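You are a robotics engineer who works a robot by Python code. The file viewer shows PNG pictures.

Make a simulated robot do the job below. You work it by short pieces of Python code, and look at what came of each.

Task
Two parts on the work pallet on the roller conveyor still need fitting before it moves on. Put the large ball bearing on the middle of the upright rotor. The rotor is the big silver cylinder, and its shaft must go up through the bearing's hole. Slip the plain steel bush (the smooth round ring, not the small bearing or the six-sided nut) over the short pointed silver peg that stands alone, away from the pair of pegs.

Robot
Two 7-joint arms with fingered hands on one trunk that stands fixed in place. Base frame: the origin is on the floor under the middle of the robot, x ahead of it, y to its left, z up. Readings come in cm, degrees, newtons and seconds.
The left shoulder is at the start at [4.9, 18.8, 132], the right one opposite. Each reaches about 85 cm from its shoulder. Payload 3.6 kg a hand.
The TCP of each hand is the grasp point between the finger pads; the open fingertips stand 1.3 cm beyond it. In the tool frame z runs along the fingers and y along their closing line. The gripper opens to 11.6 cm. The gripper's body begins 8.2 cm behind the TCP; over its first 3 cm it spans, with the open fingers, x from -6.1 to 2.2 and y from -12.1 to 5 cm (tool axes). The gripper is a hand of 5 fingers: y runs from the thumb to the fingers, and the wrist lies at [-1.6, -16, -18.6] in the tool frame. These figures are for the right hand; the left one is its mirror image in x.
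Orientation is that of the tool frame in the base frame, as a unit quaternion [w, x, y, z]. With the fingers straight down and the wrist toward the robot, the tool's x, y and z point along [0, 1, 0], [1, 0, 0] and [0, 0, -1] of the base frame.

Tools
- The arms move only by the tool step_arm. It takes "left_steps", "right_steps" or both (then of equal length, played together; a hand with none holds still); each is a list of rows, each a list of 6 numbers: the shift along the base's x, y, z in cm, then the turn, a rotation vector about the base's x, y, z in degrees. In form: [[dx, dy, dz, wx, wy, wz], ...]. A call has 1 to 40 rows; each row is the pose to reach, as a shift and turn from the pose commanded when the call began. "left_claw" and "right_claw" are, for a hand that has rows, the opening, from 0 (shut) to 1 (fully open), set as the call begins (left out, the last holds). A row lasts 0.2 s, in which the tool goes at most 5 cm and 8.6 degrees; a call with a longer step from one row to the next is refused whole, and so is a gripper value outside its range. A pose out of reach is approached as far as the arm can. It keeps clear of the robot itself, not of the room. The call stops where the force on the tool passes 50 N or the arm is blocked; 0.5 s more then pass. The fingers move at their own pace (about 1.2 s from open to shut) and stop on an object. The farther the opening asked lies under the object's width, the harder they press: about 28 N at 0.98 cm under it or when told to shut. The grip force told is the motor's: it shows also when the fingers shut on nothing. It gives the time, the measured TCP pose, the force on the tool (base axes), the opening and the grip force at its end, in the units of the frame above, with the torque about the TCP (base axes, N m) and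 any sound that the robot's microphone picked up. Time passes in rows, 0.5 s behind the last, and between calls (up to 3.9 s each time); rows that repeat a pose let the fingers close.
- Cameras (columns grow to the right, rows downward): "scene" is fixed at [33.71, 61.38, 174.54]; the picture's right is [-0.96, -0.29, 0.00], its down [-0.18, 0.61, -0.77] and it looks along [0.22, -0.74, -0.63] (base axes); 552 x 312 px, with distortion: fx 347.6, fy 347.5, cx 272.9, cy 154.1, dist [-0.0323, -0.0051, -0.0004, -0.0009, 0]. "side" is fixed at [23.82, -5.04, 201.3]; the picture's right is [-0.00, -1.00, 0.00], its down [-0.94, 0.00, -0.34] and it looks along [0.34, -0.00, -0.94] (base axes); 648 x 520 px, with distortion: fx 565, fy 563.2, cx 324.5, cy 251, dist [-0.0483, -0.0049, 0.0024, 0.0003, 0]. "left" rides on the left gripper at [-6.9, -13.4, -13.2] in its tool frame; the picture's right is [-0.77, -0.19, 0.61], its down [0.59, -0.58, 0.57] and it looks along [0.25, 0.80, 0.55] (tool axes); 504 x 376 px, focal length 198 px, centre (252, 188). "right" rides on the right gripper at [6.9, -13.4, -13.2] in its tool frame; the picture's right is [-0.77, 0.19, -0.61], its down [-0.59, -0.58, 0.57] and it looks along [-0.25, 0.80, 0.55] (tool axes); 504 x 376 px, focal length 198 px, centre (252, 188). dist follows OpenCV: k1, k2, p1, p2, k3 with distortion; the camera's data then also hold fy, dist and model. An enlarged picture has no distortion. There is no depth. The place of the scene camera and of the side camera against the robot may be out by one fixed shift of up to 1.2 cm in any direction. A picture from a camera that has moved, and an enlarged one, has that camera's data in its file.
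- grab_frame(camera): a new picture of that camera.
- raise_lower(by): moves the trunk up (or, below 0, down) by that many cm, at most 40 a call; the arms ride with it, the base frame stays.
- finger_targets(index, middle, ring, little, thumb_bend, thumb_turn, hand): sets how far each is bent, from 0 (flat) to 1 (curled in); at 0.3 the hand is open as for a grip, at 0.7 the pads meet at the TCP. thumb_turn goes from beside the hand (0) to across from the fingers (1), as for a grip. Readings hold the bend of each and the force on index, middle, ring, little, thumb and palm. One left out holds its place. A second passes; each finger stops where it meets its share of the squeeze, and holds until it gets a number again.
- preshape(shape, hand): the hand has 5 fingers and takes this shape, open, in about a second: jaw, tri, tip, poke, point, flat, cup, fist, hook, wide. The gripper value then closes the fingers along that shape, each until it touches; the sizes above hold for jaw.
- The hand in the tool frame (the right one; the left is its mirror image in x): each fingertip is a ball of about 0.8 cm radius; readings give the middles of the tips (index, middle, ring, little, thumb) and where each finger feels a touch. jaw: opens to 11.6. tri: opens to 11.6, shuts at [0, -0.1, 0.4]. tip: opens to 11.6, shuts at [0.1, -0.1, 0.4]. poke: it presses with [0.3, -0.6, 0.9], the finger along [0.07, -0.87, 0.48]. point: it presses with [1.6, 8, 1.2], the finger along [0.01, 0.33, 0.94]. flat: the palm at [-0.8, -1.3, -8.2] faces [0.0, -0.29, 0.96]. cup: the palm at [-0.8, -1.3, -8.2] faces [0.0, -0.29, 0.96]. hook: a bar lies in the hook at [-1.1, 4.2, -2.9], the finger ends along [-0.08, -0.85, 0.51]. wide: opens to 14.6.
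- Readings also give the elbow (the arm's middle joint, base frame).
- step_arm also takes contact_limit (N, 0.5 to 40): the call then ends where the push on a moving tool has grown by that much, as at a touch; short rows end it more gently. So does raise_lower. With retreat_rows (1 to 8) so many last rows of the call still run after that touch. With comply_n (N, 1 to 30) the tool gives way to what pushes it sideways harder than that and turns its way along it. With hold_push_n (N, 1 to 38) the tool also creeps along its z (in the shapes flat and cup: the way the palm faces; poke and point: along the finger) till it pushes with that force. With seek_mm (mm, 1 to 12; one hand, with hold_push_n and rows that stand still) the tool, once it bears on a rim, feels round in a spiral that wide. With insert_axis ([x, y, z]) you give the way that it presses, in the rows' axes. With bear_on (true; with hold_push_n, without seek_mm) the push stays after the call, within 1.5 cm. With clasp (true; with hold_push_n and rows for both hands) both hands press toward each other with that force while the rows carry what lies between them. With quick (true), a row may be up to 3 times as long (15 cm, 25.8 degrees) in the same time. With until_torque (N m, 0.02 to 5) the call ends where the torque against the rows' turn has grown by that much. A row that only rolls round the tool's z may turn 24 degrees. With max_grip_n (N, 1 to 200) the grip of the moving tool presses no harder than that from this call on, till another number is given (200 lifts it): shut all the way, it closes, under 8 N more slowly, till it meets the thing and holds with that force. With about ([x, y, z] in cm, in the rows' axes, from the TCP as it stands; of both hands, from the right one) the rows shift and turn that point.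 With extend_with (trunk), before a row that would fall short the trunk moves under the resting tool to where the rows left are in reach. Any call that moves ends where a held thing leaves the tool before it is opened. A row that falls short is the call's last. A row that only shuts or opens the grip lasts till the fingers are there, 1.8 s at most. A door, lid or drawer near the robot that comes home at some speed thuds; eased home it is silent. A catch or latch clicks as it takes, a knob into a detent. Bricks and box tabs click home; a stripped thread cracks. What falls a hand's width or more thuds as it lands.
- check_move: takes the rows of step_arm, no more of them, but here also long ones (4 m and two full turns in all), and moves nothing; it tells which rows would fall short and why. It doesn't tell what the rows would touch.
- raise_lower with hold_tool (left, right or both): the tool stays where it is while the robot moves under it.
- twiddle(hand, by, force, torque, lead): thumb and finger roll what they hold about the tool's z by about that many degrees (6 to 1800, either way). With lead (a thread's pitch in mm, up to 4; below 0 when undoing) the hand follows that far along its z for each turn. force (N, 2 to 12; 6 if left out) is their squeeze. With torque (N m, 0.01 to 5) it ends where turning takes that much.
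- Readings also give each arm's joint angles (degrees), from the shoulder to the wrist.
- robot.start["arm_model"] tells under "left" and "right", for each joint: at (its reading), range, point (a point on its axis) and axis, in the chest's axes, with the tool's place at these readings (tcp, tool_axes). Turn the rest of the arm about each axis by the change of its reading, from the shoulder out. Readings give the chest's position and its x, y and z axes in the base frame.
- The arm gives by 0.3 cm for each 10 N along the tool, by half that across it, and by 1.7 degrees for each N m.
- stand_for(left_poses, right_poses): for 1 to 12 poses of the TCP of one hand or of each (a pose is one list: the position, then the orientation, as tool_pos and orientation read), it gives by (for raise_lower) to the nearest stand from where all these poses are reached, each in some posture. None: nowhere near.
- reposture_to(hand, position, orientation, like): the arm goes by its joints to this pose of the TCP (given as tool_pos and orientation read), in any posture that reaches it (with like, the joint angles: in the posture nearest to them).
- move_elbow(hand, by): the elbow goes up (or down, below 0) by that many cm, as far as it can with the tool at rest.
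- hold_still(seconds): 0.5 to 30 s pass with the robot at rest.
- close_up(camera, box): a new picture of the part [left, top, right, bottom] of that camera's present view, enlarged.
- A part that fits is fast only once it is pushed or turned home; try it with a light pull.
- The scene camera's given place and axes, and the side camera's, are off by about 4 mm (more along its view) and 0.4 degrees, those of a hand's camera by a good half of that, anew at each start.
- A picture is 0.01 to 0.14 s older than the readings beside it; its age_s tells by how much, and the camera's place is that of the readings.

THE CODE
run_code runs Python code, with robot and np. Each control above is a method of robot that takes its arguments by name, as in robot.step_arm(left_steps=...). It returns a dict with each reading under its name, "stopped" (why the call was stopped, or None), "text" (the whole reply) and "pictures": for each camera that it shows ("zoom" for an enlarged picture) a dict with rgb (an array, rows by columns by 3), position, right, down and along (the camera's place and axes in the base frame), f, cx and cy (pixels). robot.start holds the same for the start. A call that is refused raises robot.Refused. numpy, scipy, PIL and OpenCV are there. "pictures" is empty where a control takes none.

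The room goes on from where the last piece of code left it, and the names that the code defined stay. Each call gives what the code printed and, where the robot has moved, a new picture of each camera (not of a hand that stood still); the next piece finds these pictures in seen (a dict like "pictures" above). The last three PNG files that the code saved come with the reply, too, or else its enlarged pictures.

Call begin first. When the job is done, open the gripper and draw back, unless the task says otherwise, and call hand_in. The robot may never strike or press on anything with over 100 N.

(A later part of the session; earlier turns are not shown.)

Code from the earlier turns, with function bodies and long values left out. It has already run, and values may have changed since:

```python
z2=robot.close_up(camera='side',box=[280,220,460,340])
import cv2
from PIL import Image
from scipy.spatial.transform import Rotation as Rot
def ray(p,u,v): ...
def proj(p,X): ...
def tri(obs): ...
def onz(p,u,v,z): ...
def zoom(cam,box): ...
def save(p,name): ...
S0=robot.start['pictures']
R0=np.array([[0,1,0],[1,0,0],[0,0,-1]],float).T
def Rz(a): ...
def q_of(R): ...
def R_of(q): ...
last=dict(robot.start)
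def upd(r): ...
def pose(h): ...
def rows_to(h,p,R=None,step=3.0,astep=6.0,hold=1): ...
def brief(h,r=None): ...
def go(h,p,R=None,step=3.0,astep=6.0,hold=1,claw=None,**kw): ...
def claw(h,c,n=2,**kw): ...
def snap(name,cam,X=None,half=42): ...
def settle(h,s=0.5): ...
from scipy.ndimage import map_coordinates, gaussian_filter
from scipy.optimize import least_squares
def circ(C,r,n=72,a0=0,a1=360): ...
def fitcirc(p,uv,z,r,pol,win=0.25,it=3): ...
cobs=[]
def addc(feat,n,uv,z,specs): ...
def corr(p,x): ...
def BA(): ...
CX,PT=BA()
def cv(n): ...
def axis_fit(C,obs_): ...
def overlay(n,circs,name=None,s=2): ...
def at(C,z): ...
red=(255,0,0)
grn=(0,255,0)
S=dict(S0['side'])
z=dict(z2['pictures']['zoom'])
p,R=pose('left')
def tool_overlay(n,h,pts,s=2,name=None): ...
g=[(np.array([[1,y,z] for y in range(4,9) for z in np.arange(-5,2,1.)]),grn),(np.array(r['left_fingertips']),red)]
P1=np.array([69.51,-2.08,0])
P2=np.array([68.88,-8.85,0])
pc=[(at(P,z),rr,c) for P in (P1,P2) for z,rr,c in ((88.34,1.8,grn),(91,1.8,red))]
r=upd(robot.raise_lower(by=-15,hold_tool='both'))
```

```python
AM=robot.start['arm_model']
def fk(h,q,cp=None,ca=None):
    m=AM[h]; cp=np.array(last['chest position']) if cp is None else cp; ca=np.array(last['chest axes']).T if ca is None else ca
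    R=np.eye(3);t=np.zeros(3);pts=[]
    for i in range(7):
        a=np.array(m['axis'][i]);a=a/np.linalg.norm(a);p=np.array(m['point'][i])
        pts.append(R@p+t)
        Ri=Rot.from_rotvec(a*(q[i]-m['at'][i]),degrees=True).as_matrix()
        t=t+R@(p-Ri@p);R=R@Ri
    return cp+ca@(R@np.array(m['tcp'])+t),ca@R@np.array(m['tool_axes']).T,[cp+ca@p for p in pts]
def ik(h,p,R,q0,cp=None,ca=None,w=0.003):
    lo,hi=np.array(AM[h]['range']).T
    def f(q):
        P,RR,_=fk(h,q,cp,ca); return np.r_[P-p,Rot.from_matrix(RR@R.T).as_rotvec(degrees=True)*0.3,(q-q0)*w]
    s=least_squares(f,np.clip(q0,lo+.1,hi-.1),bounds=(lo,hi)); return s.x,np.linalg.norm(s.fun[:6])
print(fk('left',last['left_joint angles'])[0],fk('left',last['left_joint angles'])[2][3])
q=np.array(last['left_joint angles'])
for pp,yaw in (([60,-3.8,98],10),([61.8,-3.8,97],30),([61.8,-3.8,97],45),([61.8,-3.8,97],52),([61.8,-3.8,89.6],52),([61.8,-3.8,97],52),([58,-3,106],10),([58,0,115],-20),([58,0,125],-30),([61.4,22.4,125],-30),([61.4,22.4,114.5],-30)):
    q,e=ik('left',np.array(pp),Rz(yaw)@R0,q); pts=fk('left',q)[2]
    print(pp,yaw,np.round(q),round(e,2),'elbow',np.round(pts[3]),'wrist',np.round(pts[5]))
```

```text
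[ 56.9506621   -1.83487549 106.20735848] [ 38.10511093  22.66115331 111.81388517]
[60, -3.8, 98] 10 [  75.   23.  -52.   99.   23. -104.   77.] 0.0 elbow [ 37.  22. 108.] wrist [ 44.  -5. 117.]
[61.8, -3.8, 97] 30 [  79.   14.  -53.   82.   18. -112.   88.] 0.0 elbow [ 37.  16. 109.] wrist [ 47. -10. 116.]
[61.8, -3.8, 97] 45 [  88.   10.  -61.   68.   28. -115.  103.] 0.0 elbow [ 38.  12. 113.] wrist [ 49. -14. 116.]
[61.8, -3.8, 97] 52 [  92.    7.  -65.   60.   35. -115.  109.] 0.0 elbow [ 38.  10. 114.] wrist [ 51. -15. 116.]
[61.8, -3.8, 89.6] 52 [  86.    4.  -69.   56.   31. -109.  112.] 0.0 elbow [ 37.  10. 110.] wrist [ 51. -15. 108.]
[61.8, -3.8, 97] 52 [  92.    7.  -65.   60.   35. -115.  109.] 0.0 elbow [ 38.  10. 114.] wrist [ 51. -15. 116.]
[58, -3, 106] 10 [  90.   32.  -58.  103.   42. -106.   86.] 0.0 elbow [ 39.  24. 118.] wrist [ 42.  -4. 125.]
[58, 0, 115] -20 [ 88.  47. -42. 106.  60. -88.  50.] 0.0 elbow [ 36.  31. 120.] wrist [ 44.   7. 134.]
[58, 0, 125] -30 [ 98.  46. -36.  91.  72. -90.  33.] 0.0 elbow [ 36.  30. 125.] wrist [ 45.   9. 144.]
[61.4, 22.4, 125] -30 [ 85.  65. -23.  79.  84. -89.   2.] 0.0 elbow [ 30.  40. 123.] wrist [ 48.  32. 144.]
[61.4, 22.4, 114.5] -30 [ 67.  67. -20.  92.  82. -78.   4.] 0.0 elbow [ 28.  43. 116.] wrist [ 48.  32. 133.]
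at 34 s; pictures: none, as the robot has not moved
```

```python
r=go('left',[61.8,-3.8,100],Rz(20)@R0,step=2,astep=4,hold=0,claw=0.85)
r=go('left',[61.8,-3.8,96.5],Rz(52)@R0,step=2,astep=4,hold=3); settle('left')
print(last['left_joint angles'],last['left_elbow'],last['left_fingertips'])
snap('l4_bear','left',PT['bear'],half=55)
overlay('l4_bear',[(PT['bear'],3.447,red),(PT['bear'],2.54,red)],'o1.png')
a=fitcirc(cv('l4_bear'),proj(cv('l4_bear'),PT['bear'])[0],PT['bear'][2],3.447,1);print(a,onz(cv('l4_bear'),*a[0],PT['bear'][2]))
```

```text
left t 35.5 pos [ 61.8   -3.89 100.02] rot [ 0.2  0.1 20.2] F [-0.3, 0.1, -0.2] T [-0.02, -0.01, 0.04] w 9.83 g 0.0 ff [0.0, 0.0, 0.1, 0.0, 0.0, 0.1] stop None
left t 38.0 pos [61.95 -3.77 96.45] rot [ 0.  -0.2 51.9] F [0.1, -0.1, -0.4] T [0.0, 0.01, -0.04] w 9.83 g 0.2 ff [0.1, 0.0, 0.0, 0.1, 0.0, 0.1] stop None
left t 38.5 pos [61.95 -3.76 96.44] rot [ 0.1 -0.1 51.9] F [0.2, -0.1, -0.7] T [-0.01, -0.03, 0.0] w 9.83 g 0.0 ff [0.0, 0.0, 0.1, 0.1, 0.0, 0.1] stop None
[90.5, 6.8, -63.8, 59.6, 32.0, -115.0, 108.2] [37.36, 10.45, 113.49] [[-0.97, 5.73, 0.51], [0.89, 5.66, 0.5], [2.54, -2.73, -5.1], [3.66, -2.93, -6.01], [0.05, -5.9, 0.57]]
(array([242.09730883, 188.97056908]), np.float64(3.4888567647822386), np.float64(0.05853420023820677), 65) [61.80529907 -3.65201525 90.13730639]
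at 38 s; pictures: scene, left, side, o1.png
```

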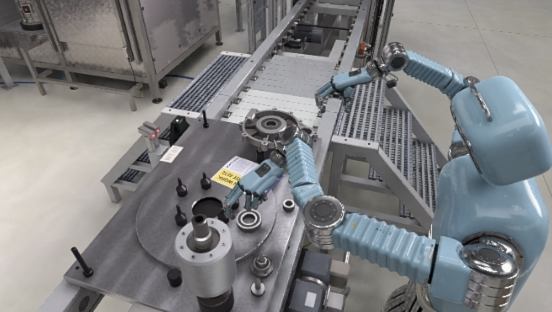

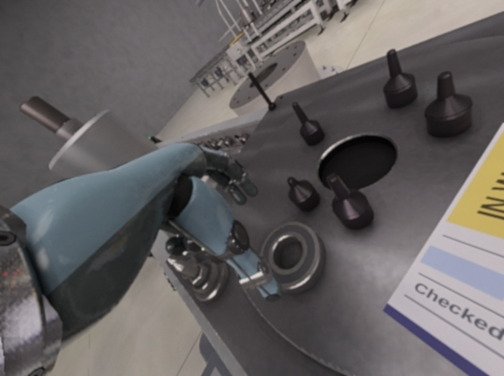

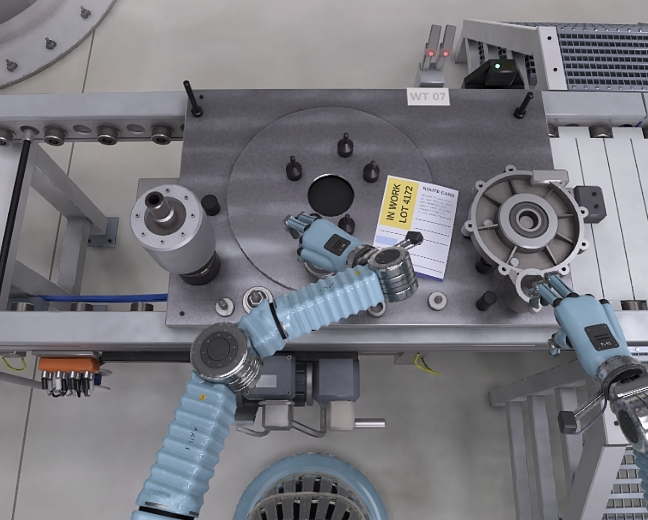

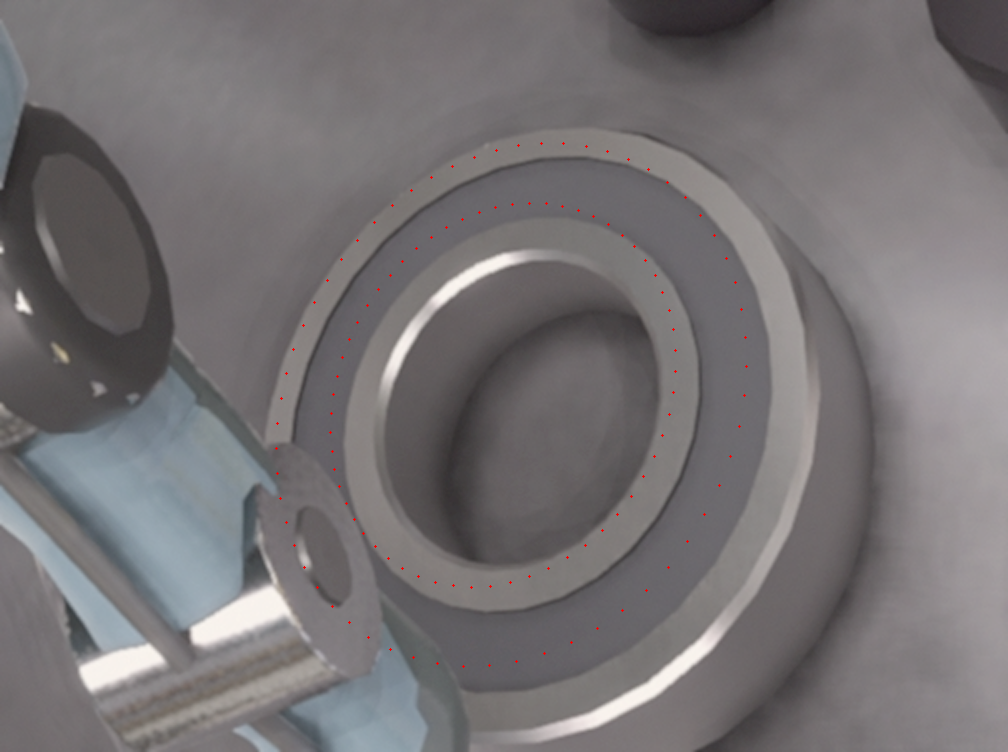

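```python
addc('bear','l4_bear',(261,206),90.14,[(2.6,-1),(3.5,1)])
c=cobs[-1]; print(onz(cv('l4_bear'),*c[2],90.14), 'z by radius',cv('l4_bear')['position'][2]-3.447/c[3])
CX0,PT0=CX,PT
CX,PT=BA()
```

```text
bear l4_bear [255.3 200.7] [(np.float64(2.547), np.float64(0.004), 90), (np.float64(3.454), np.float64(0.009), 89)]
[61.67362634 -4.18369084 90.14      ] z by radius 90.25087408620486
bear A1 [0.2 0.3] 0.015
bear B1 [ 0.1 -0.1] 0.006
bear B3 [-0.1  0.1] -0.023
bear C2 [0.7 0.4] -0.017
bear r1_bear [-0.3 -0.2] -0.003
bear r2_bear [0.7 0.1] -0.004
bear r3_bear [0.  0.2] 0.005
bear l2_bear [-0.3 -0.1] -0.01
bear l3_bear [0.  0.2] 0.007
bush A2 [0.5 0.1] 0.001
bush B1 [-0.2 -0.1] -0.003
bush B3 [ 0.1 -0.2] 0.009
bush r1_bush [-0.2 -0.5] -0.003
bush r2_bush [ 0.4 -0. ] -0.003
bush r3_bush [-0.5  0.4] 0.004
bush l3_bush [0.1 0.2] -0.005
shaft s_shaft [-0.1 -0.1] 0.009
shaft B2 [-0.  0.] 0.003
shaft C1 [-0.1  0.4] -0.014
shaft l1_shaft [0.1 0.1] -0.004
shaft l2_shaft [ 0.1 -0.2] 0.005
recess s_shaft [-0. -0.] 0.003
recess B2 [0. 0.] 0.0
recess C1 [-0.1  0.3] -0.004
recess l1_shaft [-0.   0.1] -0.003
recess l2_shaft [ 0.1 -0.2] 0.004
bear l4_bear [-0.2 -0.2] 0.023
tip A2 [-0.1  0.2] 0
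tip B1 [0.1 0. ] 0
tip r1_peg [0.2 1.1] 0
tip r2_peg [-0.6 -0.2] 0
tip r3_peg [-0.1 -0. ] 0
tip l3_peg [-0.7 -0.8] 0
pc A2 [-1.5 -0.7] 0
pc B1 [-0.   0.3] 0
pc r1_peg [ 0.9 -0.1] 0
pc r2_peg [-1.8  0.3] 0
pc r3_peg [ 1.4 -0.4] 0
pc l3_peg [ 0.8 -0.3] 0
side [-0.16 -0.28  0.92 -0.13 -0.24 -0.07]
scene [-0.38  0.4   0.23  0.01 -0.11 -0.04]
left [ 0.11 -0.28 -0.06 -0.09  0.05 -0.37]
right [0.43 0.1  0.14 0.02 0.07 0.13]
bear [61.93 -4.05 90.13] [0.06 0.07 0.24] 3.454707353857876
bush [ 51.95 -15.06  88.75] [0.08 0.08 0.24] 1.8489314013668303
shaft [ 61.58  22.26 119.88] [0.11 0.07 0.25] 0.8866053296480012
recess [ 61.56  22.26 113.37] [0.1  0.07 0.26] 3.5855964284581647
tip [ 53.4  -27.71  90.1 ] [0.09 0.09 0.24] None
pc [ 57.56 -29.21  86.74] [0.1  0.1  0.25] None
at 38 s; pictures: none, as the robot has not moved
```

```python
r=go('left',[61.93,-4.05,92.0],Rz(52)@R0,step=1,hold=3)
r=go('left',[61.93,-4.05,89.2],Rz(52)@R0,step=0.15,hold=1,contact_limit=3)
print(r['text'])
```

```text
left t 40.1 pos [61.79 -3.97 92.  ] rot [ 0.  -0.2 51.9] F [0.2, -0.8, -0.8] T [0.01, -0.01, 0.02] w 9.83 g 0.0 ff [0.0, 0.1, 0.0, 0.0, 0.0, 0.1] stop None
left t 44.5 pos [62.   -4.16 89.7 ] rot [-0.1 -0.1 51.8] F [-0.5, 0.7, 1.8] T [0.0, 0.06, 0.0] w 9.89 g 0.0 ff [0.0, 0.4, 0.0, 0.0, 0.9, 0.1] stop stopped in row 19 (left hand): the force on the tool changed by as much as was asked; the commanded pose now lies on the row's line, as far along as the tool got
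time_s: 44.5
left_tool_pos: [62.0, -4.16, 89.7]
left_orientation: [0.001, 0.327, 0.945, 0.0]
left_force: [-0.5, 0.7, 1.8]
left_ft_torque: [0.0, 0.06, 0.0]
left_gripper_width: 9.89
left_grasp_force: 0.0
left_shape: tri
left_bend: [0.36, 0.36, 0.95, 0.96, 0.05, 0.98]
left_finger forces: [0.0, 0.4, 0.0, 0.0, 0.9, 0.1]
left_fingertips: [[-0.97, 5.73, 0.51], [0.86, 5.76, 0.41], [2.54, -2.73, -5.1], [3.66, -2.93, -6.01], [0.01, -5.83, 0.49]]
left_touch: [-, [1.37, 5.84, 1.27], -, -, [-0.25, -6.37, 1.37]]
left_joint angles: [88.3, 4.2, -72.9, 54.1, 36.2, -106.9, 113.7]
left_elbow: [36.81, 9.46, 111.41]
right_tool_pos: [42.96, -40.36, 111.81]
right_orientation: [0.0, 0.644, 0.765, -0.002]
right_force: [0.0, -0.5, 0.1]
right_ft_torque: [0.01, 0.02, -0.02]
right_gripper_width: 6.45
right_grasp_force: 0.1
right_shape: tri
right_bend: [0.48, 0.48, 0.95, 0.96, 0.47, 1.0]
right_finger forces: [0.0, 0.0, 0.0, 0.1, 0.0, 0.0]
right_fingertips: [[0.92, 3.95, 0.44], [-0.92, 3.85, 0.53], [-2.65, -2.68, -5.11], [-3.73, -2.9, -5.99], [0.03, -4.11, 0.46]]
right_joint angles: [-28.7, 87.9, 60.9, 115.3, 95.7, -66.7, 9.4]
right_elbow: [1.78, -50.39, 118.21]
left joints allow a turn about the tool's z of: [100.0, -10.0]
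trunk travel left (down, up): [-35.5, 40.7]
chest position: [3.45, 0.01, 116.25]
chest axes: [[0.9937, 0.0001, -0.1118], [0.0, 1.0, 0.0006], [0.1118, -0.0006, 0.9937]]
stopped in row 19 (left hand): the force on the tool changed by as much as was asked; the commanded pose now lies on the row's line, as far along as the tool got
at 44 s; pictures: scene, left, side
```

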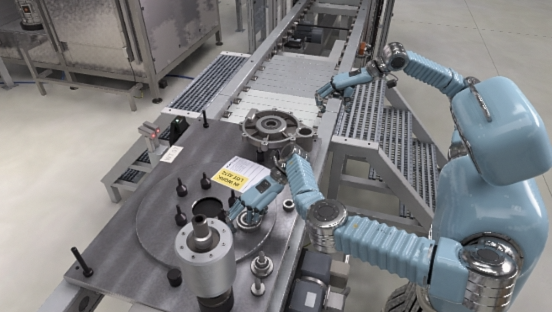

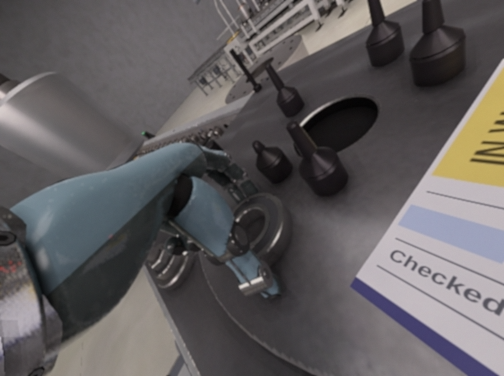

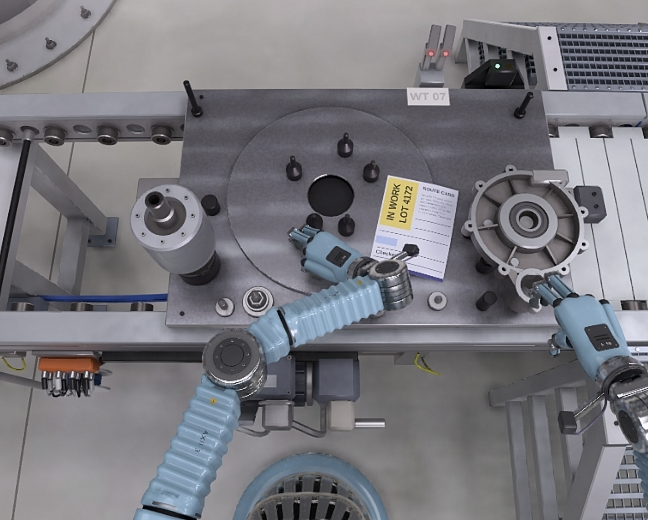

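```python
def rel(h,d,w=(0,0,0),n=1,hold=2,claw=None,**kw):
    v=np.r_[d,w].astype(float); rows=[list(map(float,v*(i+1)/n)) for i in range(n)]; rows+= [rows[-1]]*hold
    a={h+'_steps':rows}
    if claw is not None: a[h+'_claw']=claw
    r=upd(robot.step_arm(**a,**kw)); brief(h,r); return r
rel('left',[-0.07,0.1,0.13])
r=claw('left',0.74,n=3)
r=claw('left',0.0,n=8,max_grip_n=22); print(r['text'])
snap('g1','left',PT['bear'],half=60)
```

```text
left t 45.8 pos [61.96 -3.88 89.69] rot [-0.1 -0.1 51.9] F [-0.1, -0.4, 0.3] T [0.02, 0.02, 0.0] w 9.85 g 0.0 ff [0.0, 0.1, 0.1, 0.1, 0.0, 0.0] stop None
left t 47.9 pos [61.93 -3.93 89.69] rot [-0.1 -0.1 51.9] F [-0.9, -1.8, 0.1] T [-0.01, 0.0, 0.0] w 8.65 g 0.0 ff [0.0, 0.0, 0.1, 0.1, 1.4, 0.0] stop None
left t 50.3 pos [61.96 -3.9  89.73] rot [-0.1 -0.1 51.9] F [0.5, 0.7, 2.5] T [-0.03, 0.01, 0.05] w 7.93 g 21.9 ff [10.4, 9.8, 0.0, 0.0, 18.8, 0.0] stop None
time_s: 50.3
left_tool_pos: [61.96, -3.9, 89.73]
left_orientation: [0.001, 0.326, 0.945, 0.0]
left_force: [0.5, 0.7, 2.5]
left_mean force: [0.47, -0.1, 1.02]
left_ft_torque: [-0.03, 0.01, 0.05]
left_gripper_width: 7.93
left_grasp_force: 21.9
left_shape: tri
left_bend: [0.44, 0.44, 1.0, 1.0, 0.41, 0.99]
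left_finger forces: [10.4, 9.8, 0.0, 0.0, 18.8, 0.0]
left_fingertips: [[-0.89, 4.51, 0.42], [1.06, 4.53, 0.48], [2.56, -2.46, -6.47], [3.83, -2.7, -7.1], [0.02, -4.87, 0.44]]
left_touch: [[-0.91, 4.09, 0.58], [0.76, 3.95, 0.43], -, -, [-0.09, -3.97, -0.27]]
left_joint angles: [88.2, 4.9, -72.7, 55.4, 36.2, -107.5, 114.0]
left_elbow: [36.93, 9.94, 111.55]
right_tool_pos: [42.98, -40.35, 111.81]
right_orientation: [0.0, 0.644, 0.765, -0.002]
right_force: [-0.4, 0.5, 0.5]
right_mean force: [0.05, 0.13, -0.18]
right_ft_torque: [-0.01, 0.01, -0.03]
right_gripper_width: 6.45
right_grasp_force: 0.1
right_shape: tri
right_bend: [0.48, 0.48, 0.95, 0.96, 0.47, 1.0]
right_finger forces: [0.0, 0.0, 0.0, 0.1, 0.0, 0.0]
right_fingertips: [[0.92, 3.95, 0.44], [-0.92, 3.85, 0.53], [-2.65, -2.68, -5.11], [-3.73, -2.9, -5.99], [0.03, -4.11, 0.46]]
right_joint angles: [-28.7, 87.9, 60.9, 115.3, 95.7, -66.7, 9.4]
right_elbow: [1.78, -50.39, 118.21]
left joints allow a turn about the tool's z of: [100.0, -10.0]
trunk travel left (down, up): [-35.5, 40.7]
chest position: [3.46, 0.0, 116.25]
chest axes: [[0.9937, 0.0001, -0.1119], [0.0, 1.0, 0.0007], [0.1119, -0.0007, 0.9937]]
at 50 s; pictures: scene, left, side, 124_zoom.png
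```

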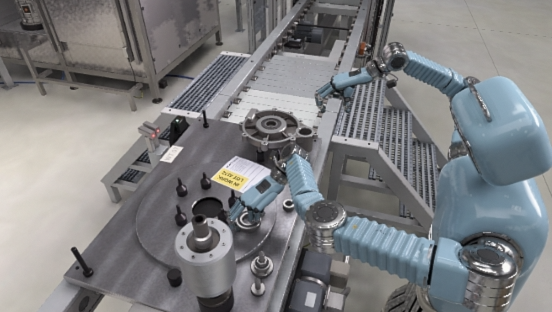

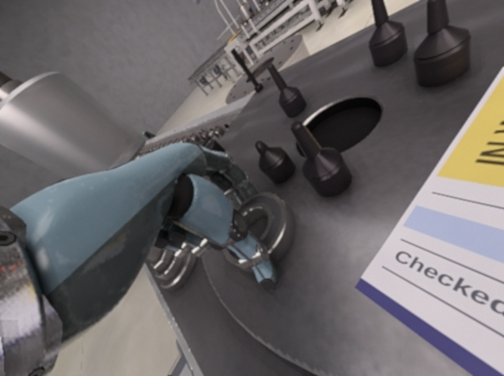

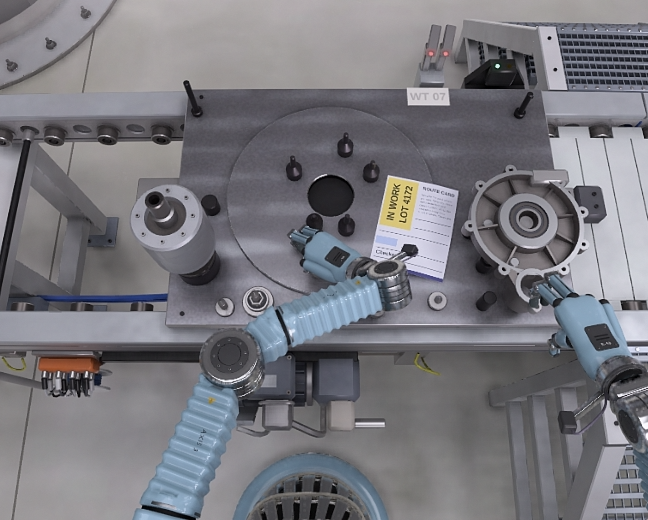

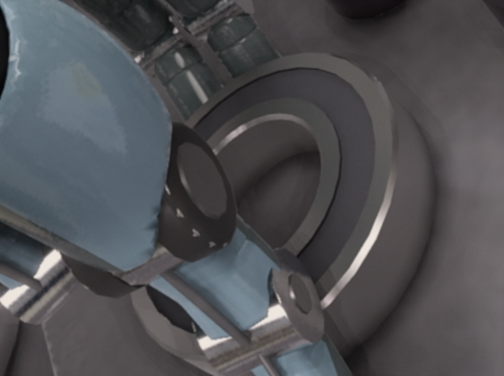

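```python
r=rel('left',[0,0,1.5],n=5,hold=4); print(r['left_touch'],r['left_fingertips'],r.get('left_mean force'))
def fit3d(p,C,n,specs,wins=(0.3,0.15,0.1),mask=None,show=None):
    """fit concentric circles (known radii) : centre C, normal n"""
    g=gaussian_filter(np.asarray(p['rgb'],float).mean(2),0.8)
    x=np.r_[C,n[0]/n[2],n[1]/n[2]]
    def frame(x):
        nn=np.array([x[3],x[4],1.]);nn/=np.linalg.norm(nn);e1=np.cross([0,1,0],nn);e1/=np.linalg.norm(e1);return nn,e1,np.cross(nn,e1)
    for win in wins:
        nn,e1,e2=frame(x);E=[]
        for r,pol in specs:
            rr=np.linspace(r-win,r+win,61)
            for a in np.linspace(0,2*np.pi,120,endpoint=False):
                e=np.cos(a)*e1+np.sin(a)*e2;q=proj(p,x[:3]+rr[:,None]*e)
                if q.min()<2 or q[:,0].max()>g.shape[1]-3 or q[:,1].max()>g.shape[0]-3: continue
                if mask is not None and not mask(*q[30]): continue
                s=np.gradient(map_coordinates(g,[q[:,1],q[:,0]],order=1))*pol;i=s.argmax()
                if 0<i<60 and s[i]/(rr[1]-rr[0])>120: E.append((q[i],r))
        D=np.array([ray(p,*q)[1] for q,r in E]);RR=np.array([r for q,r in E]);o=np.array(p['position'])
        def f(x):
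            nn=frame(x)[0];X=o+D*(((x[:3]-o)@nn)/(D@nn))[:,None];return np.linalg.norm(X-x[:3],axis=1)-RR
        s=least_squares(f,x,loss='cauchy',f_scale=0.015);x=s.x
    nn,e1,e2=frame(x)
    if show:
        im=cv2.resize(np.asarray(p['rgb']).astype(np.uint8),None,fx=2,fy=2,interpolation=cv2.INTER_CUBIC);im=(255*(im/255.)**0.7).astype(np.uint8)
        for r,_ in specs:
            for a in np.linspace(0,2*np.pi,60):
                w=proj(p,x[:3]+r*(np.cos(a)*e1+np.sin(a)*e2))[0];cv2.circle(im,(int((w[0]+.5)*2),int((w[1]+.5)*2)),1,red,-1)
        Image.fromarray(im).save(show)
    return x[:3],nn,len(E),float(np.median(np.abs(s.fun)))
BS=[(2.546,-1),(3.455,1)]
mk=lambda u,v: u>215+max(0,v-150)*0.62
def held(name,Ct=np.array([0,0,-0.4]),nt=np.array([0,0,-1.]),show='o1.png'):
    p,R=pose('left'); snap(name,'left',p+R@np.array([0,0,-0.4]),half=60)
    C,n,k,e=fit3d(cv(name),p+R@Ct,R@nt,BS,mask=mk,show=show)
    print('centre',np.round(C,2),'normal deg',np.round(np.degrees(n[:2]),1),'tool',np.round(R.T@(C-p),2),np.round(R.T@n,3),k,round(e,3))
    return R.T@(C-p),R.T@n
print(fit3d(cv('g1'),PT['bear'],[0,0,1],BS,mask=mk))
Ct,nt=held('g2')
```

```text
left t 52.5 pos [62.   -3.91 91.3 ] rot [-0.2  0.2 51.8] F [-0.1, 0.0, -0.2] T [0.02, 0.0, 0.0] w 0.75 g 21.8 ff [0.1, 0.1, 0.1, 0.0, 0.0, 0.1] stop stopped in row 9 (left hand): the held thing left the tool; the commanded pose is now the measured one
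Traceback (most recent call last):
  File "code23", line 2, in <module>
    r=rel('left',[0,0,1.5],n=5,hold=4); print(r['left_touch'],r['left_fingertips'],r.get('left_mean force'))
                                              ~^^^^^^^^^^^^^^
KeyError: 'left_touch'
at 53 s; pictures: scene, left, side
```

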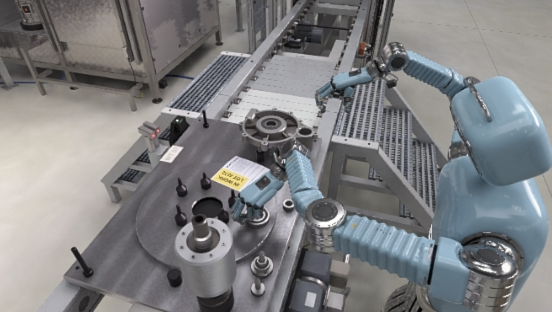

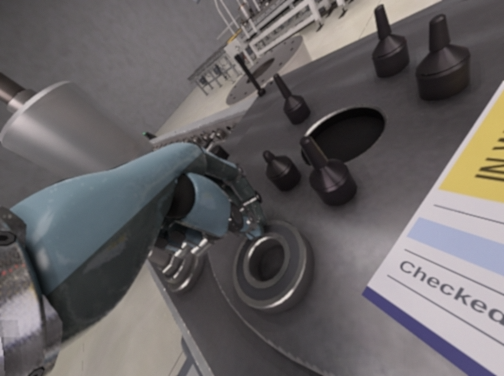

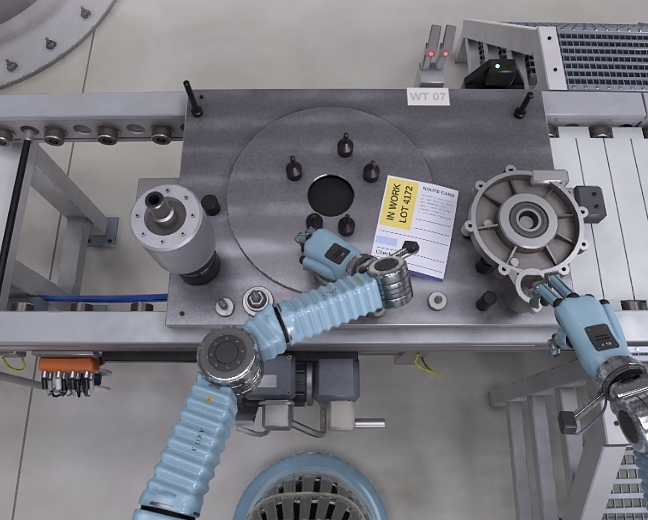

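```python
r=rel('left',[0,0,6],n=4,hold=0)
r=go('left',[59,-3,104],Rz(0)@R0,step=2,astep=5,hold=2,claw=0.85)
Rx=lambda a: Rot.from_euler('x',a,degrees=True).as_matrix()
Ry=lambda a: Rot.from_euler('y',a,degrees=True).as_matrix()
Rt=Rz(3)@Rx(30)@R0
print(robot.check_move(right_steps=rows_to('right',[38,-38,118],Rt))['text'])
```

```text
left t 54.0 pos [62.06 -3.75 97.27] rot [-0.3  0.  52.1] F [-0.3, 0.6, 0.5] T [-0.01, 0.03, 0.0] w 0.01 g 21.8 ff [0.0, 0.0, 0.0, 0.0, 0.1, 0.1] stop None
left t 57.1 pos [ 58.9   -3.11 103.99] rot [ 0.2 -0.1 -0.2] F [0.5, 1.0, 0.1] T [0.01, 0.02, 0.03] w 9.83 g 0.0 ff [0.0, 0.1, 0.0, 0.1, 0.0, 0.1] stop None
every row is in reach
right fingertips at the last pose, as now bent (base frame): [[42.0, -36.6, 118.1], [41.9, -38.2, 117.1], [35.6, -42.8, 121.2], [35.5, -44.2, 121.4], [33.9, -37.8, 117.6]]
at 57 s; pictures: scene, left, side
```

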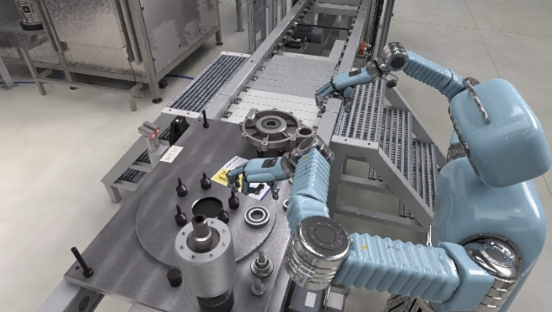

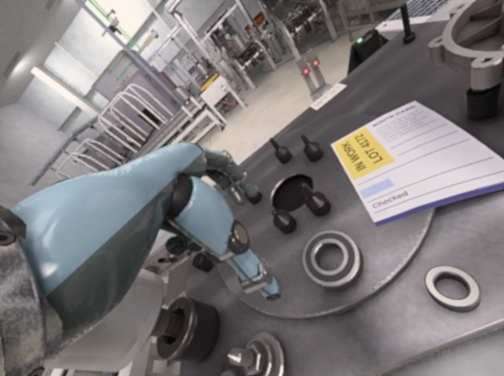

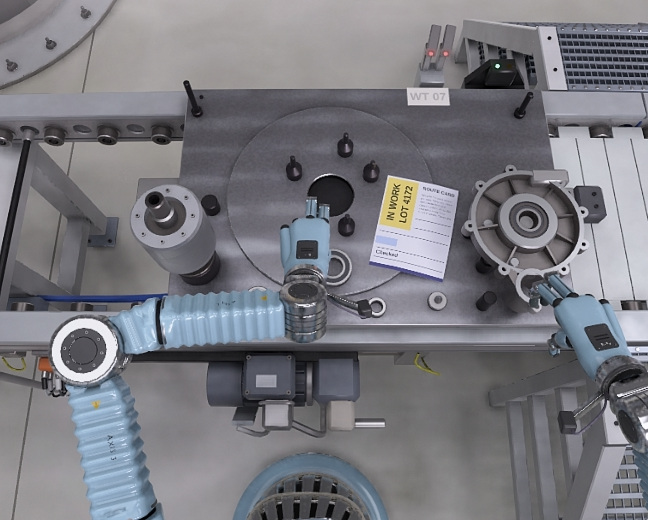

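```python
r=go('right',[38,-38,118],Rt,hold=3,claw=0.7)
def profile(h,cam='scene',x0=0.3):
    p,R=pose(h); snap('pf',cam,p+R@np.array([0,0,-3]),half=46); q=cv('pf')
    ys=np.arange(-9,10,0.04);zs=np.arange(-9,3,0.04);Y,Z=np.meshgrid(ys,zs)
    X=p+np.stack([0*Y+x0,Y,Z],-1).reshape(-1,3)@R.T
    d=X-q['position'];u=(d@q['right'])/(d@q['along'])*q['f']+q['cx'];v=(d@q['down'])/(d@q['along'])*q['f']+q['cy']
    im=cv2.remap(np.asarray(q['rgb']).astype(np.uint8),u.reshape(Y.shape).astype(np.float32),v.reshape(Y.shape).astype(np.float32),cv2.INTER_CUBIC)
    for y in range(-9,10):
        for z in range(-9,3): cv2.circle(im,(int((y+9)/.04),int((z+9)/.04)),2 if (y==0 or z==0) else 1,grn,-1)
    for t in last[h+'_fingertips']: cv2.circle(im,(int((t[1]+9)/.04),int((t[2]+9)/.04)),2,red,-1)
    return im
ims=[profile('right')]; print(last['right_fingertips'],last['right_bend'])
for i,t in ((0.3,0.52),(0.3,0.62),(0.2,0.7)):
    r=upd(robot.finger_targets(index=i,middle=i,thumb_bend=t,hand='right')); settle('right'); print(last['right_fingertips'],last['right_bend']); ims.append(profile('right'))
Image.fromarray(cv2.resize(np.vstack([np.hstack(ims[:2]),np.hstack(ims[2:])]),None,fx=1.5,fy=1.5,interpolation=cv2.INTER_CUBIC)).save('o1.png')
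```

```text
right t 59.0 pos [ 37.91 -37.91 118.  ] rot [30.   0.8  2.8] F [-0.7, -1.0, 0.1] T [0.02, -0.01, 0.0] w 8.2 g 0.2 ff [0.0, 0.1, 0.0, 0.0, 0.0, 0.1] stop None
[[0.85, 4.84, 0.48], [-0.91, 4.76, 0.51], [-2.65, -2.68, -5.11], [-3.73, -2.9, -5.99], [-0.05, -5.02, 0.47]] [0.42, 0.42, 0.95, 0.96, 0.42, 0.99]
right t 60.6 pos [ 37.91 -37.91 117.99] rot [29.8  0.8  2.8] F [0.9, 0.4, 1.1] T [0.0, 0.02, -0.02] w 8.63 g 0.0 ff [0.0, 0.0, 0.0, 0.0, 0.0, 0.0] stop None
[[0.87, 6.62, 0.46], [-0.84, 6.61, 0.61], [-2.65, -2.68, -5.11], [-3.73, -2.9, -5.99], [0.19, -3.53, 0.54]] [0.3, 0.3, 0.95, 0.96, 0.51, 0.99]
right t 62.7 pos [ 38.03 -37.7  118.11] rot [29.8  0.8  2.8] F [0.4, 0.4, 0.0] T [0.01, -0.01, 0.06] w 7.13 g 0.1 ff [0.1, 0.1, 0.0, 0.0, 0.1, 0.1] stop None
[[0.87, 6.62, 0.46], [-0.84, 6.61, 0.61], [-2.65, -2.68, -5.11], [-3.73, -2.9, -5.99], [0.36, -2.02, 0.63]] [0.3, 0.3, 0.95, 0.96, 0.62, 0.99]
right t 64.5 pos [ 38.03 -37.71 118.11] rot [29.8  0.8  2.8] F [-0.4, 0.0, -0.5] T [0.0, -0.02, 0.0] w 7.94 g 0.0 ff [0.1, 0.1, 0.0, 0.0, 0.0, 0.0] stop None
[[0.97, 8.51, -0.48], [-1.03, 8.94, -0.05], [-2.65, -2.68, -5.11], [-3.73, -2.9, -5.99], [0.5, -0.96, 0.37]] [0.2, 0.2, 0.95, 0.96, 0.71, 0.99]
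at 64 s; pictures: scene, right, side, o1.png
```

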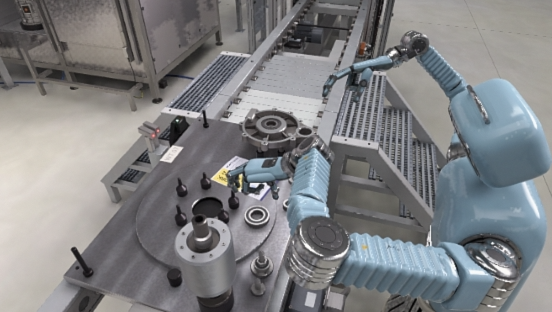

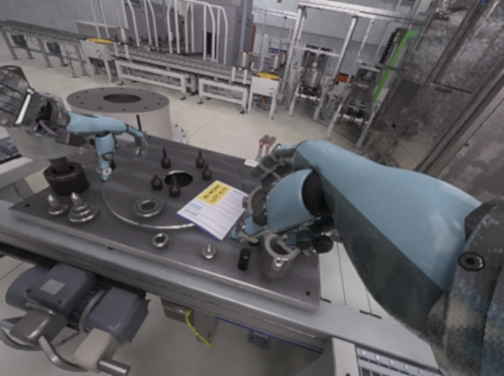

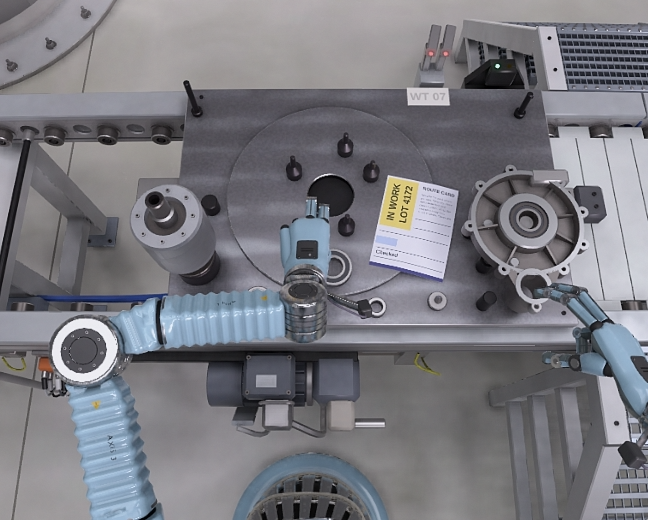

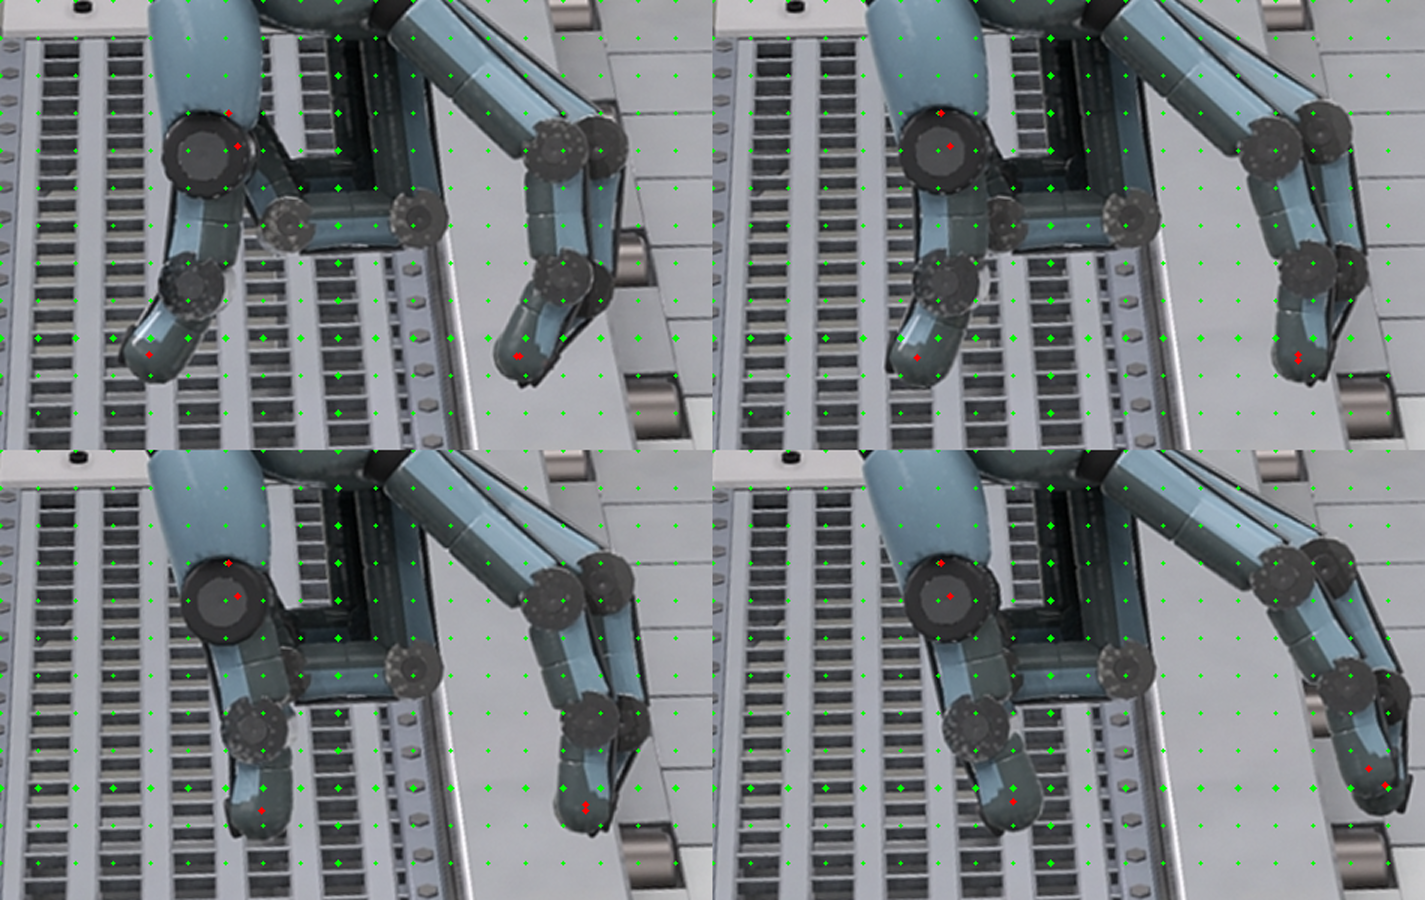

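```python
def fit3d(p,C,n,specs,wins=(0.3,0.15,0.1),mask=None,show=None,thr=100):
    g=gaussian_filter(np.asarray(p['rgb'],float).mean(2),0.8)
    x=np.r_[C,n[0]/n[2],n[1]/n[2]]
    def frame(x):
        nn=np.array([x[3],x[4],1.]);nn/=np.linalg.norm(nn);e1=np.cross([0,1,0],nn);e1/=np.linalg.norm(e1);return nn,e1,np.cross(nn,e1)
    for win in wins:
        nn,e1,e2=frame(x);E=[]
        for r,pol in specs:
            rr=np.linspace(r-win,r+win,61)
            for a in np.linspace(0,2*np.pi,120,endpoint=False):
                e=np.cos(a)*e1+np.sin(a)*e2;q=proj(p,x[:3]+rr[:,None]*e)
                if q.min()<2 or q[:,0].max()>g.shape[1]-3 or q[:,1].max()>g.shape[0]-3: continue
                if mask is not None and not mask(*q[30]): continue
                s=np.gradient(map_coordinates(g,[q[:,1],q[:,0]],order=1))*pol;i=s.argmax()
                if 0<i<60 and s[i]/(rr[1]-rr[0])>thr: E.append((q[i],r))
        D=np.array([ray(p,*q)[1] for q,r in E]);RR=np.array([r for q,r in E]);o=np.array(p['position'])
        def f(x):
            nn=frame(x)[0];X=o+D*(((x[:3]-o)@nn)/(D@nn))[:,None];return np.linalg.norm(X-x[:3],axis=1)-RR
        s=least_squares(f,x,loss='cauchy',f_scale=0.015);x=s.x
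    nn,e1,e2=frame(x)
    if show:
        im=cv2.resize(np.asarray(p['rgb']).astype(np.uint8),None,fx=2,fy=2,interpolation=cv2.INTER_CUBIC);im=(255*(im/255.)**0.7).astype(np.uint8)
        for r,_ in specs:
            for a in np.linspace(0,2*np.pi,60):
                w=proj(p,x[:3]+r*(np.cos(a)*e1+np.sin(a)*e2))[0];cv2.circle(im,(int((w[0]+.5)*2),int((w[1]+.5)*2)),1,red,-1)
        Image.fromarray(im).save(show)
    return x[:3],nn,len(E),float(np.median(np.abs(s.fun)))
BS=[(2.546,-1),(3.455,1)]
settle('left')
f=snap('f','left'); g=onz(cv('f'),332,257,90.13); print(g)
snap('l5_bear','left',g,half=45)
print(fit3d(cv('l5_bear'),g,[0,0,1],BS,show='o1.png'))
snap('r5_bear','right',g)
print(fit3d(cv('r5_bear'),g,[0,0,1],BS,show='o2.png'))
```

```text
left t 65.0 pos [ 58.9   -3.11 103.99] rot [ 0.2 -0.1  0. ] F [0.4, 0.0, -0.3] T [0.02, 0.01, 0.02] w 9.83 g 0.0 ff [0.1, 0.0, 0.1, 0.0, 0.1, 0.0] stop None
[59.64497801 -6.55228054 90.13      ]
(array([58.69968542, -6.80100655, 92.29492056]), array([ 0.22855272, -0.06848477,  0.97111971]), 104, 0.025178684825430064)
(array([59.67709961, -6.515414  , 90.13034841]), array([ 0.03408203, -0.02498692,  0.99910664]), 87, 0.02639448604012662)
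at 65 s; pictures: scene, side, o1.png, o2.png
```

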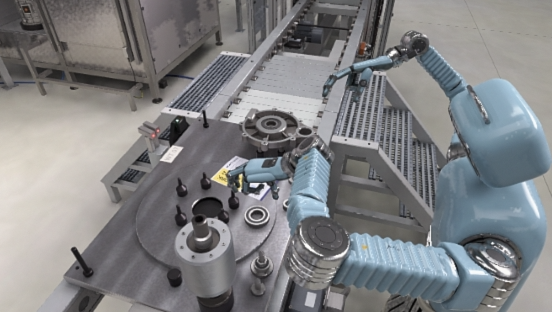

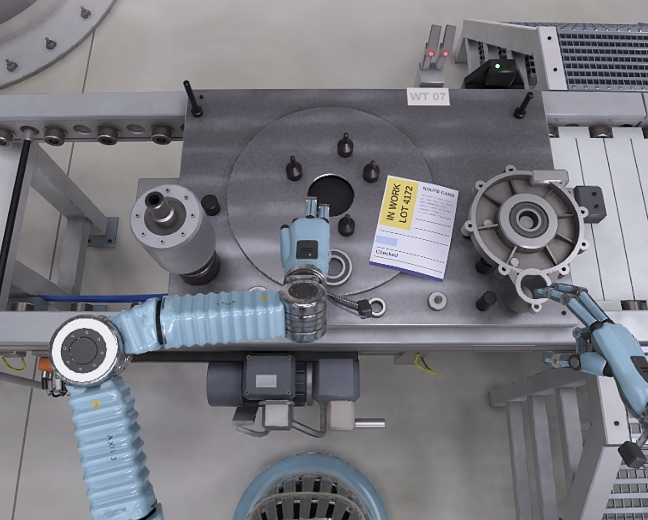

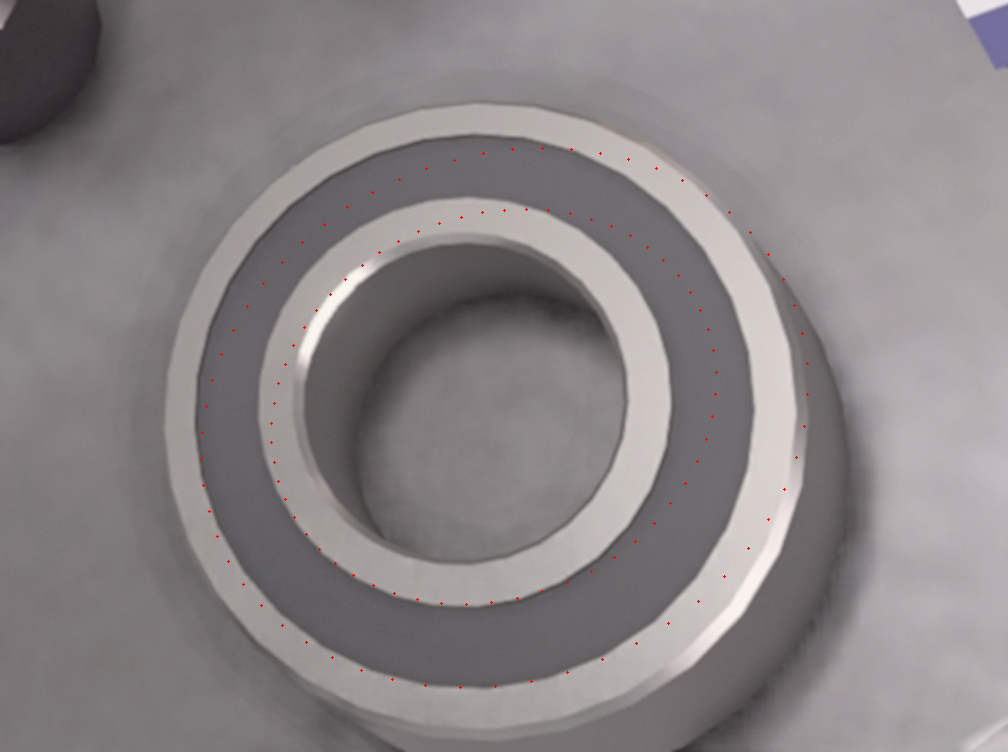

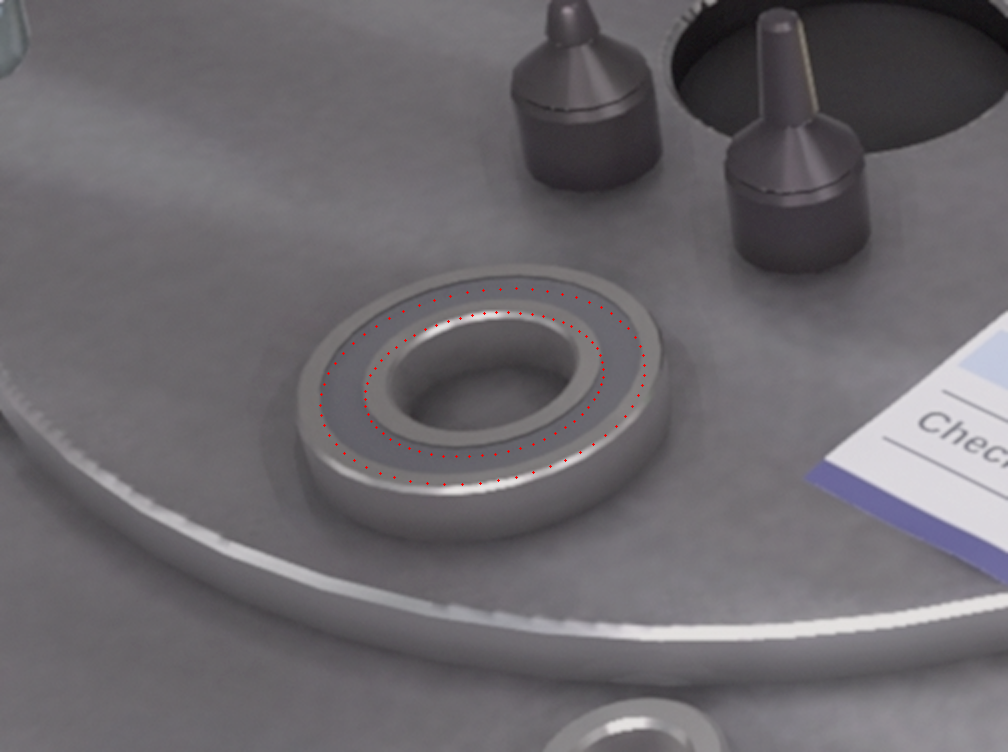

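```python
print(fit3d(cv('l5_bear'),onz(cv('l5_bear'),230,198,90.13),[0,0,1],BS,show='o1.png'))
print(fit3d(cv('r5_bear'),onz(cv('r5_bear'),241,186,90.13),[0,0,1],BS))
a=fitcirc(cv('l5_bear'),(230,198),90.13,3.455,1); B2c=onz(cv('l5_bear'),*a[0],90.13); print(a,B2c)
for i,m,t in ((0.26,0.26,0.52),(0.28,0.28,0.58)):
    r=upd(robot.finger_targets(index=i,middle=m,ring=0.1,little=0.1,thumb_bend=t,hand='left')); settle('left'); print(last['left_fingertips'],last['left_bend'])
```

```text
(array([59.98275633, -6.21957252, 90.2422925 ]), array([ 4.25564956e-03, -2.72662252e-04,  9.99990908e-01]), 240, 0.005241257288237877)
(array([59.91046288, -6.30258661, 90.26208025]), array([ 0.00117319, -0.00394436,  0.99999153]), 201, 0.011266081869643507)
(array([225.94960082, 195.41308473]), np.float64(3.461825650800562), np.float64(0.004804500828379021), 90) [60.04121984 -6.19992574 90.13      ]
left t 66.8 pos [ 58.91  -3.11 103.99] rot [ 0.2 -0.1 -0.2] F [-0.6, 0.2, -0.2] T [0.01, 0.0, 0.0] w 9.9 g 0.0 ff [0.0, 0.1, 0.0, 0.0, 0.0, 0.1] stop None
[[-0.9, 7.24, 0.18], [1.03, 7.5, 0.45], [2.85, -0.81, -2.12], [4.14, -1.49, -3.54], [-0.17, -4.0, 0.77]] [0.26, 0.26, 0.79, 0.82, 0.26, 0.98]
left t 68.6 pos [ 58.91  -3.11 103.99] rot [ 0.2 -0.1 -0.2] F [0.5, -0.2, 0.1] T [-0.01, -0.03, -0.01] w 8.66 g 0.0 ff [0.0, 0.0, 0.1, 0.1, 0.0, 0.0] stop None
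[[-0.91, 6.86, 0.36], [0.96, 7.1, 0.38], [2.92, 3.4, -0.46], [4.29, 2.11, -2.07], [-0.25, -3.19, 0.6]] [0.28, 0.28, 0.53, 0.63, 0.51, 0.99]
at 69 s; pictures: scene, left, side, o1.png
```

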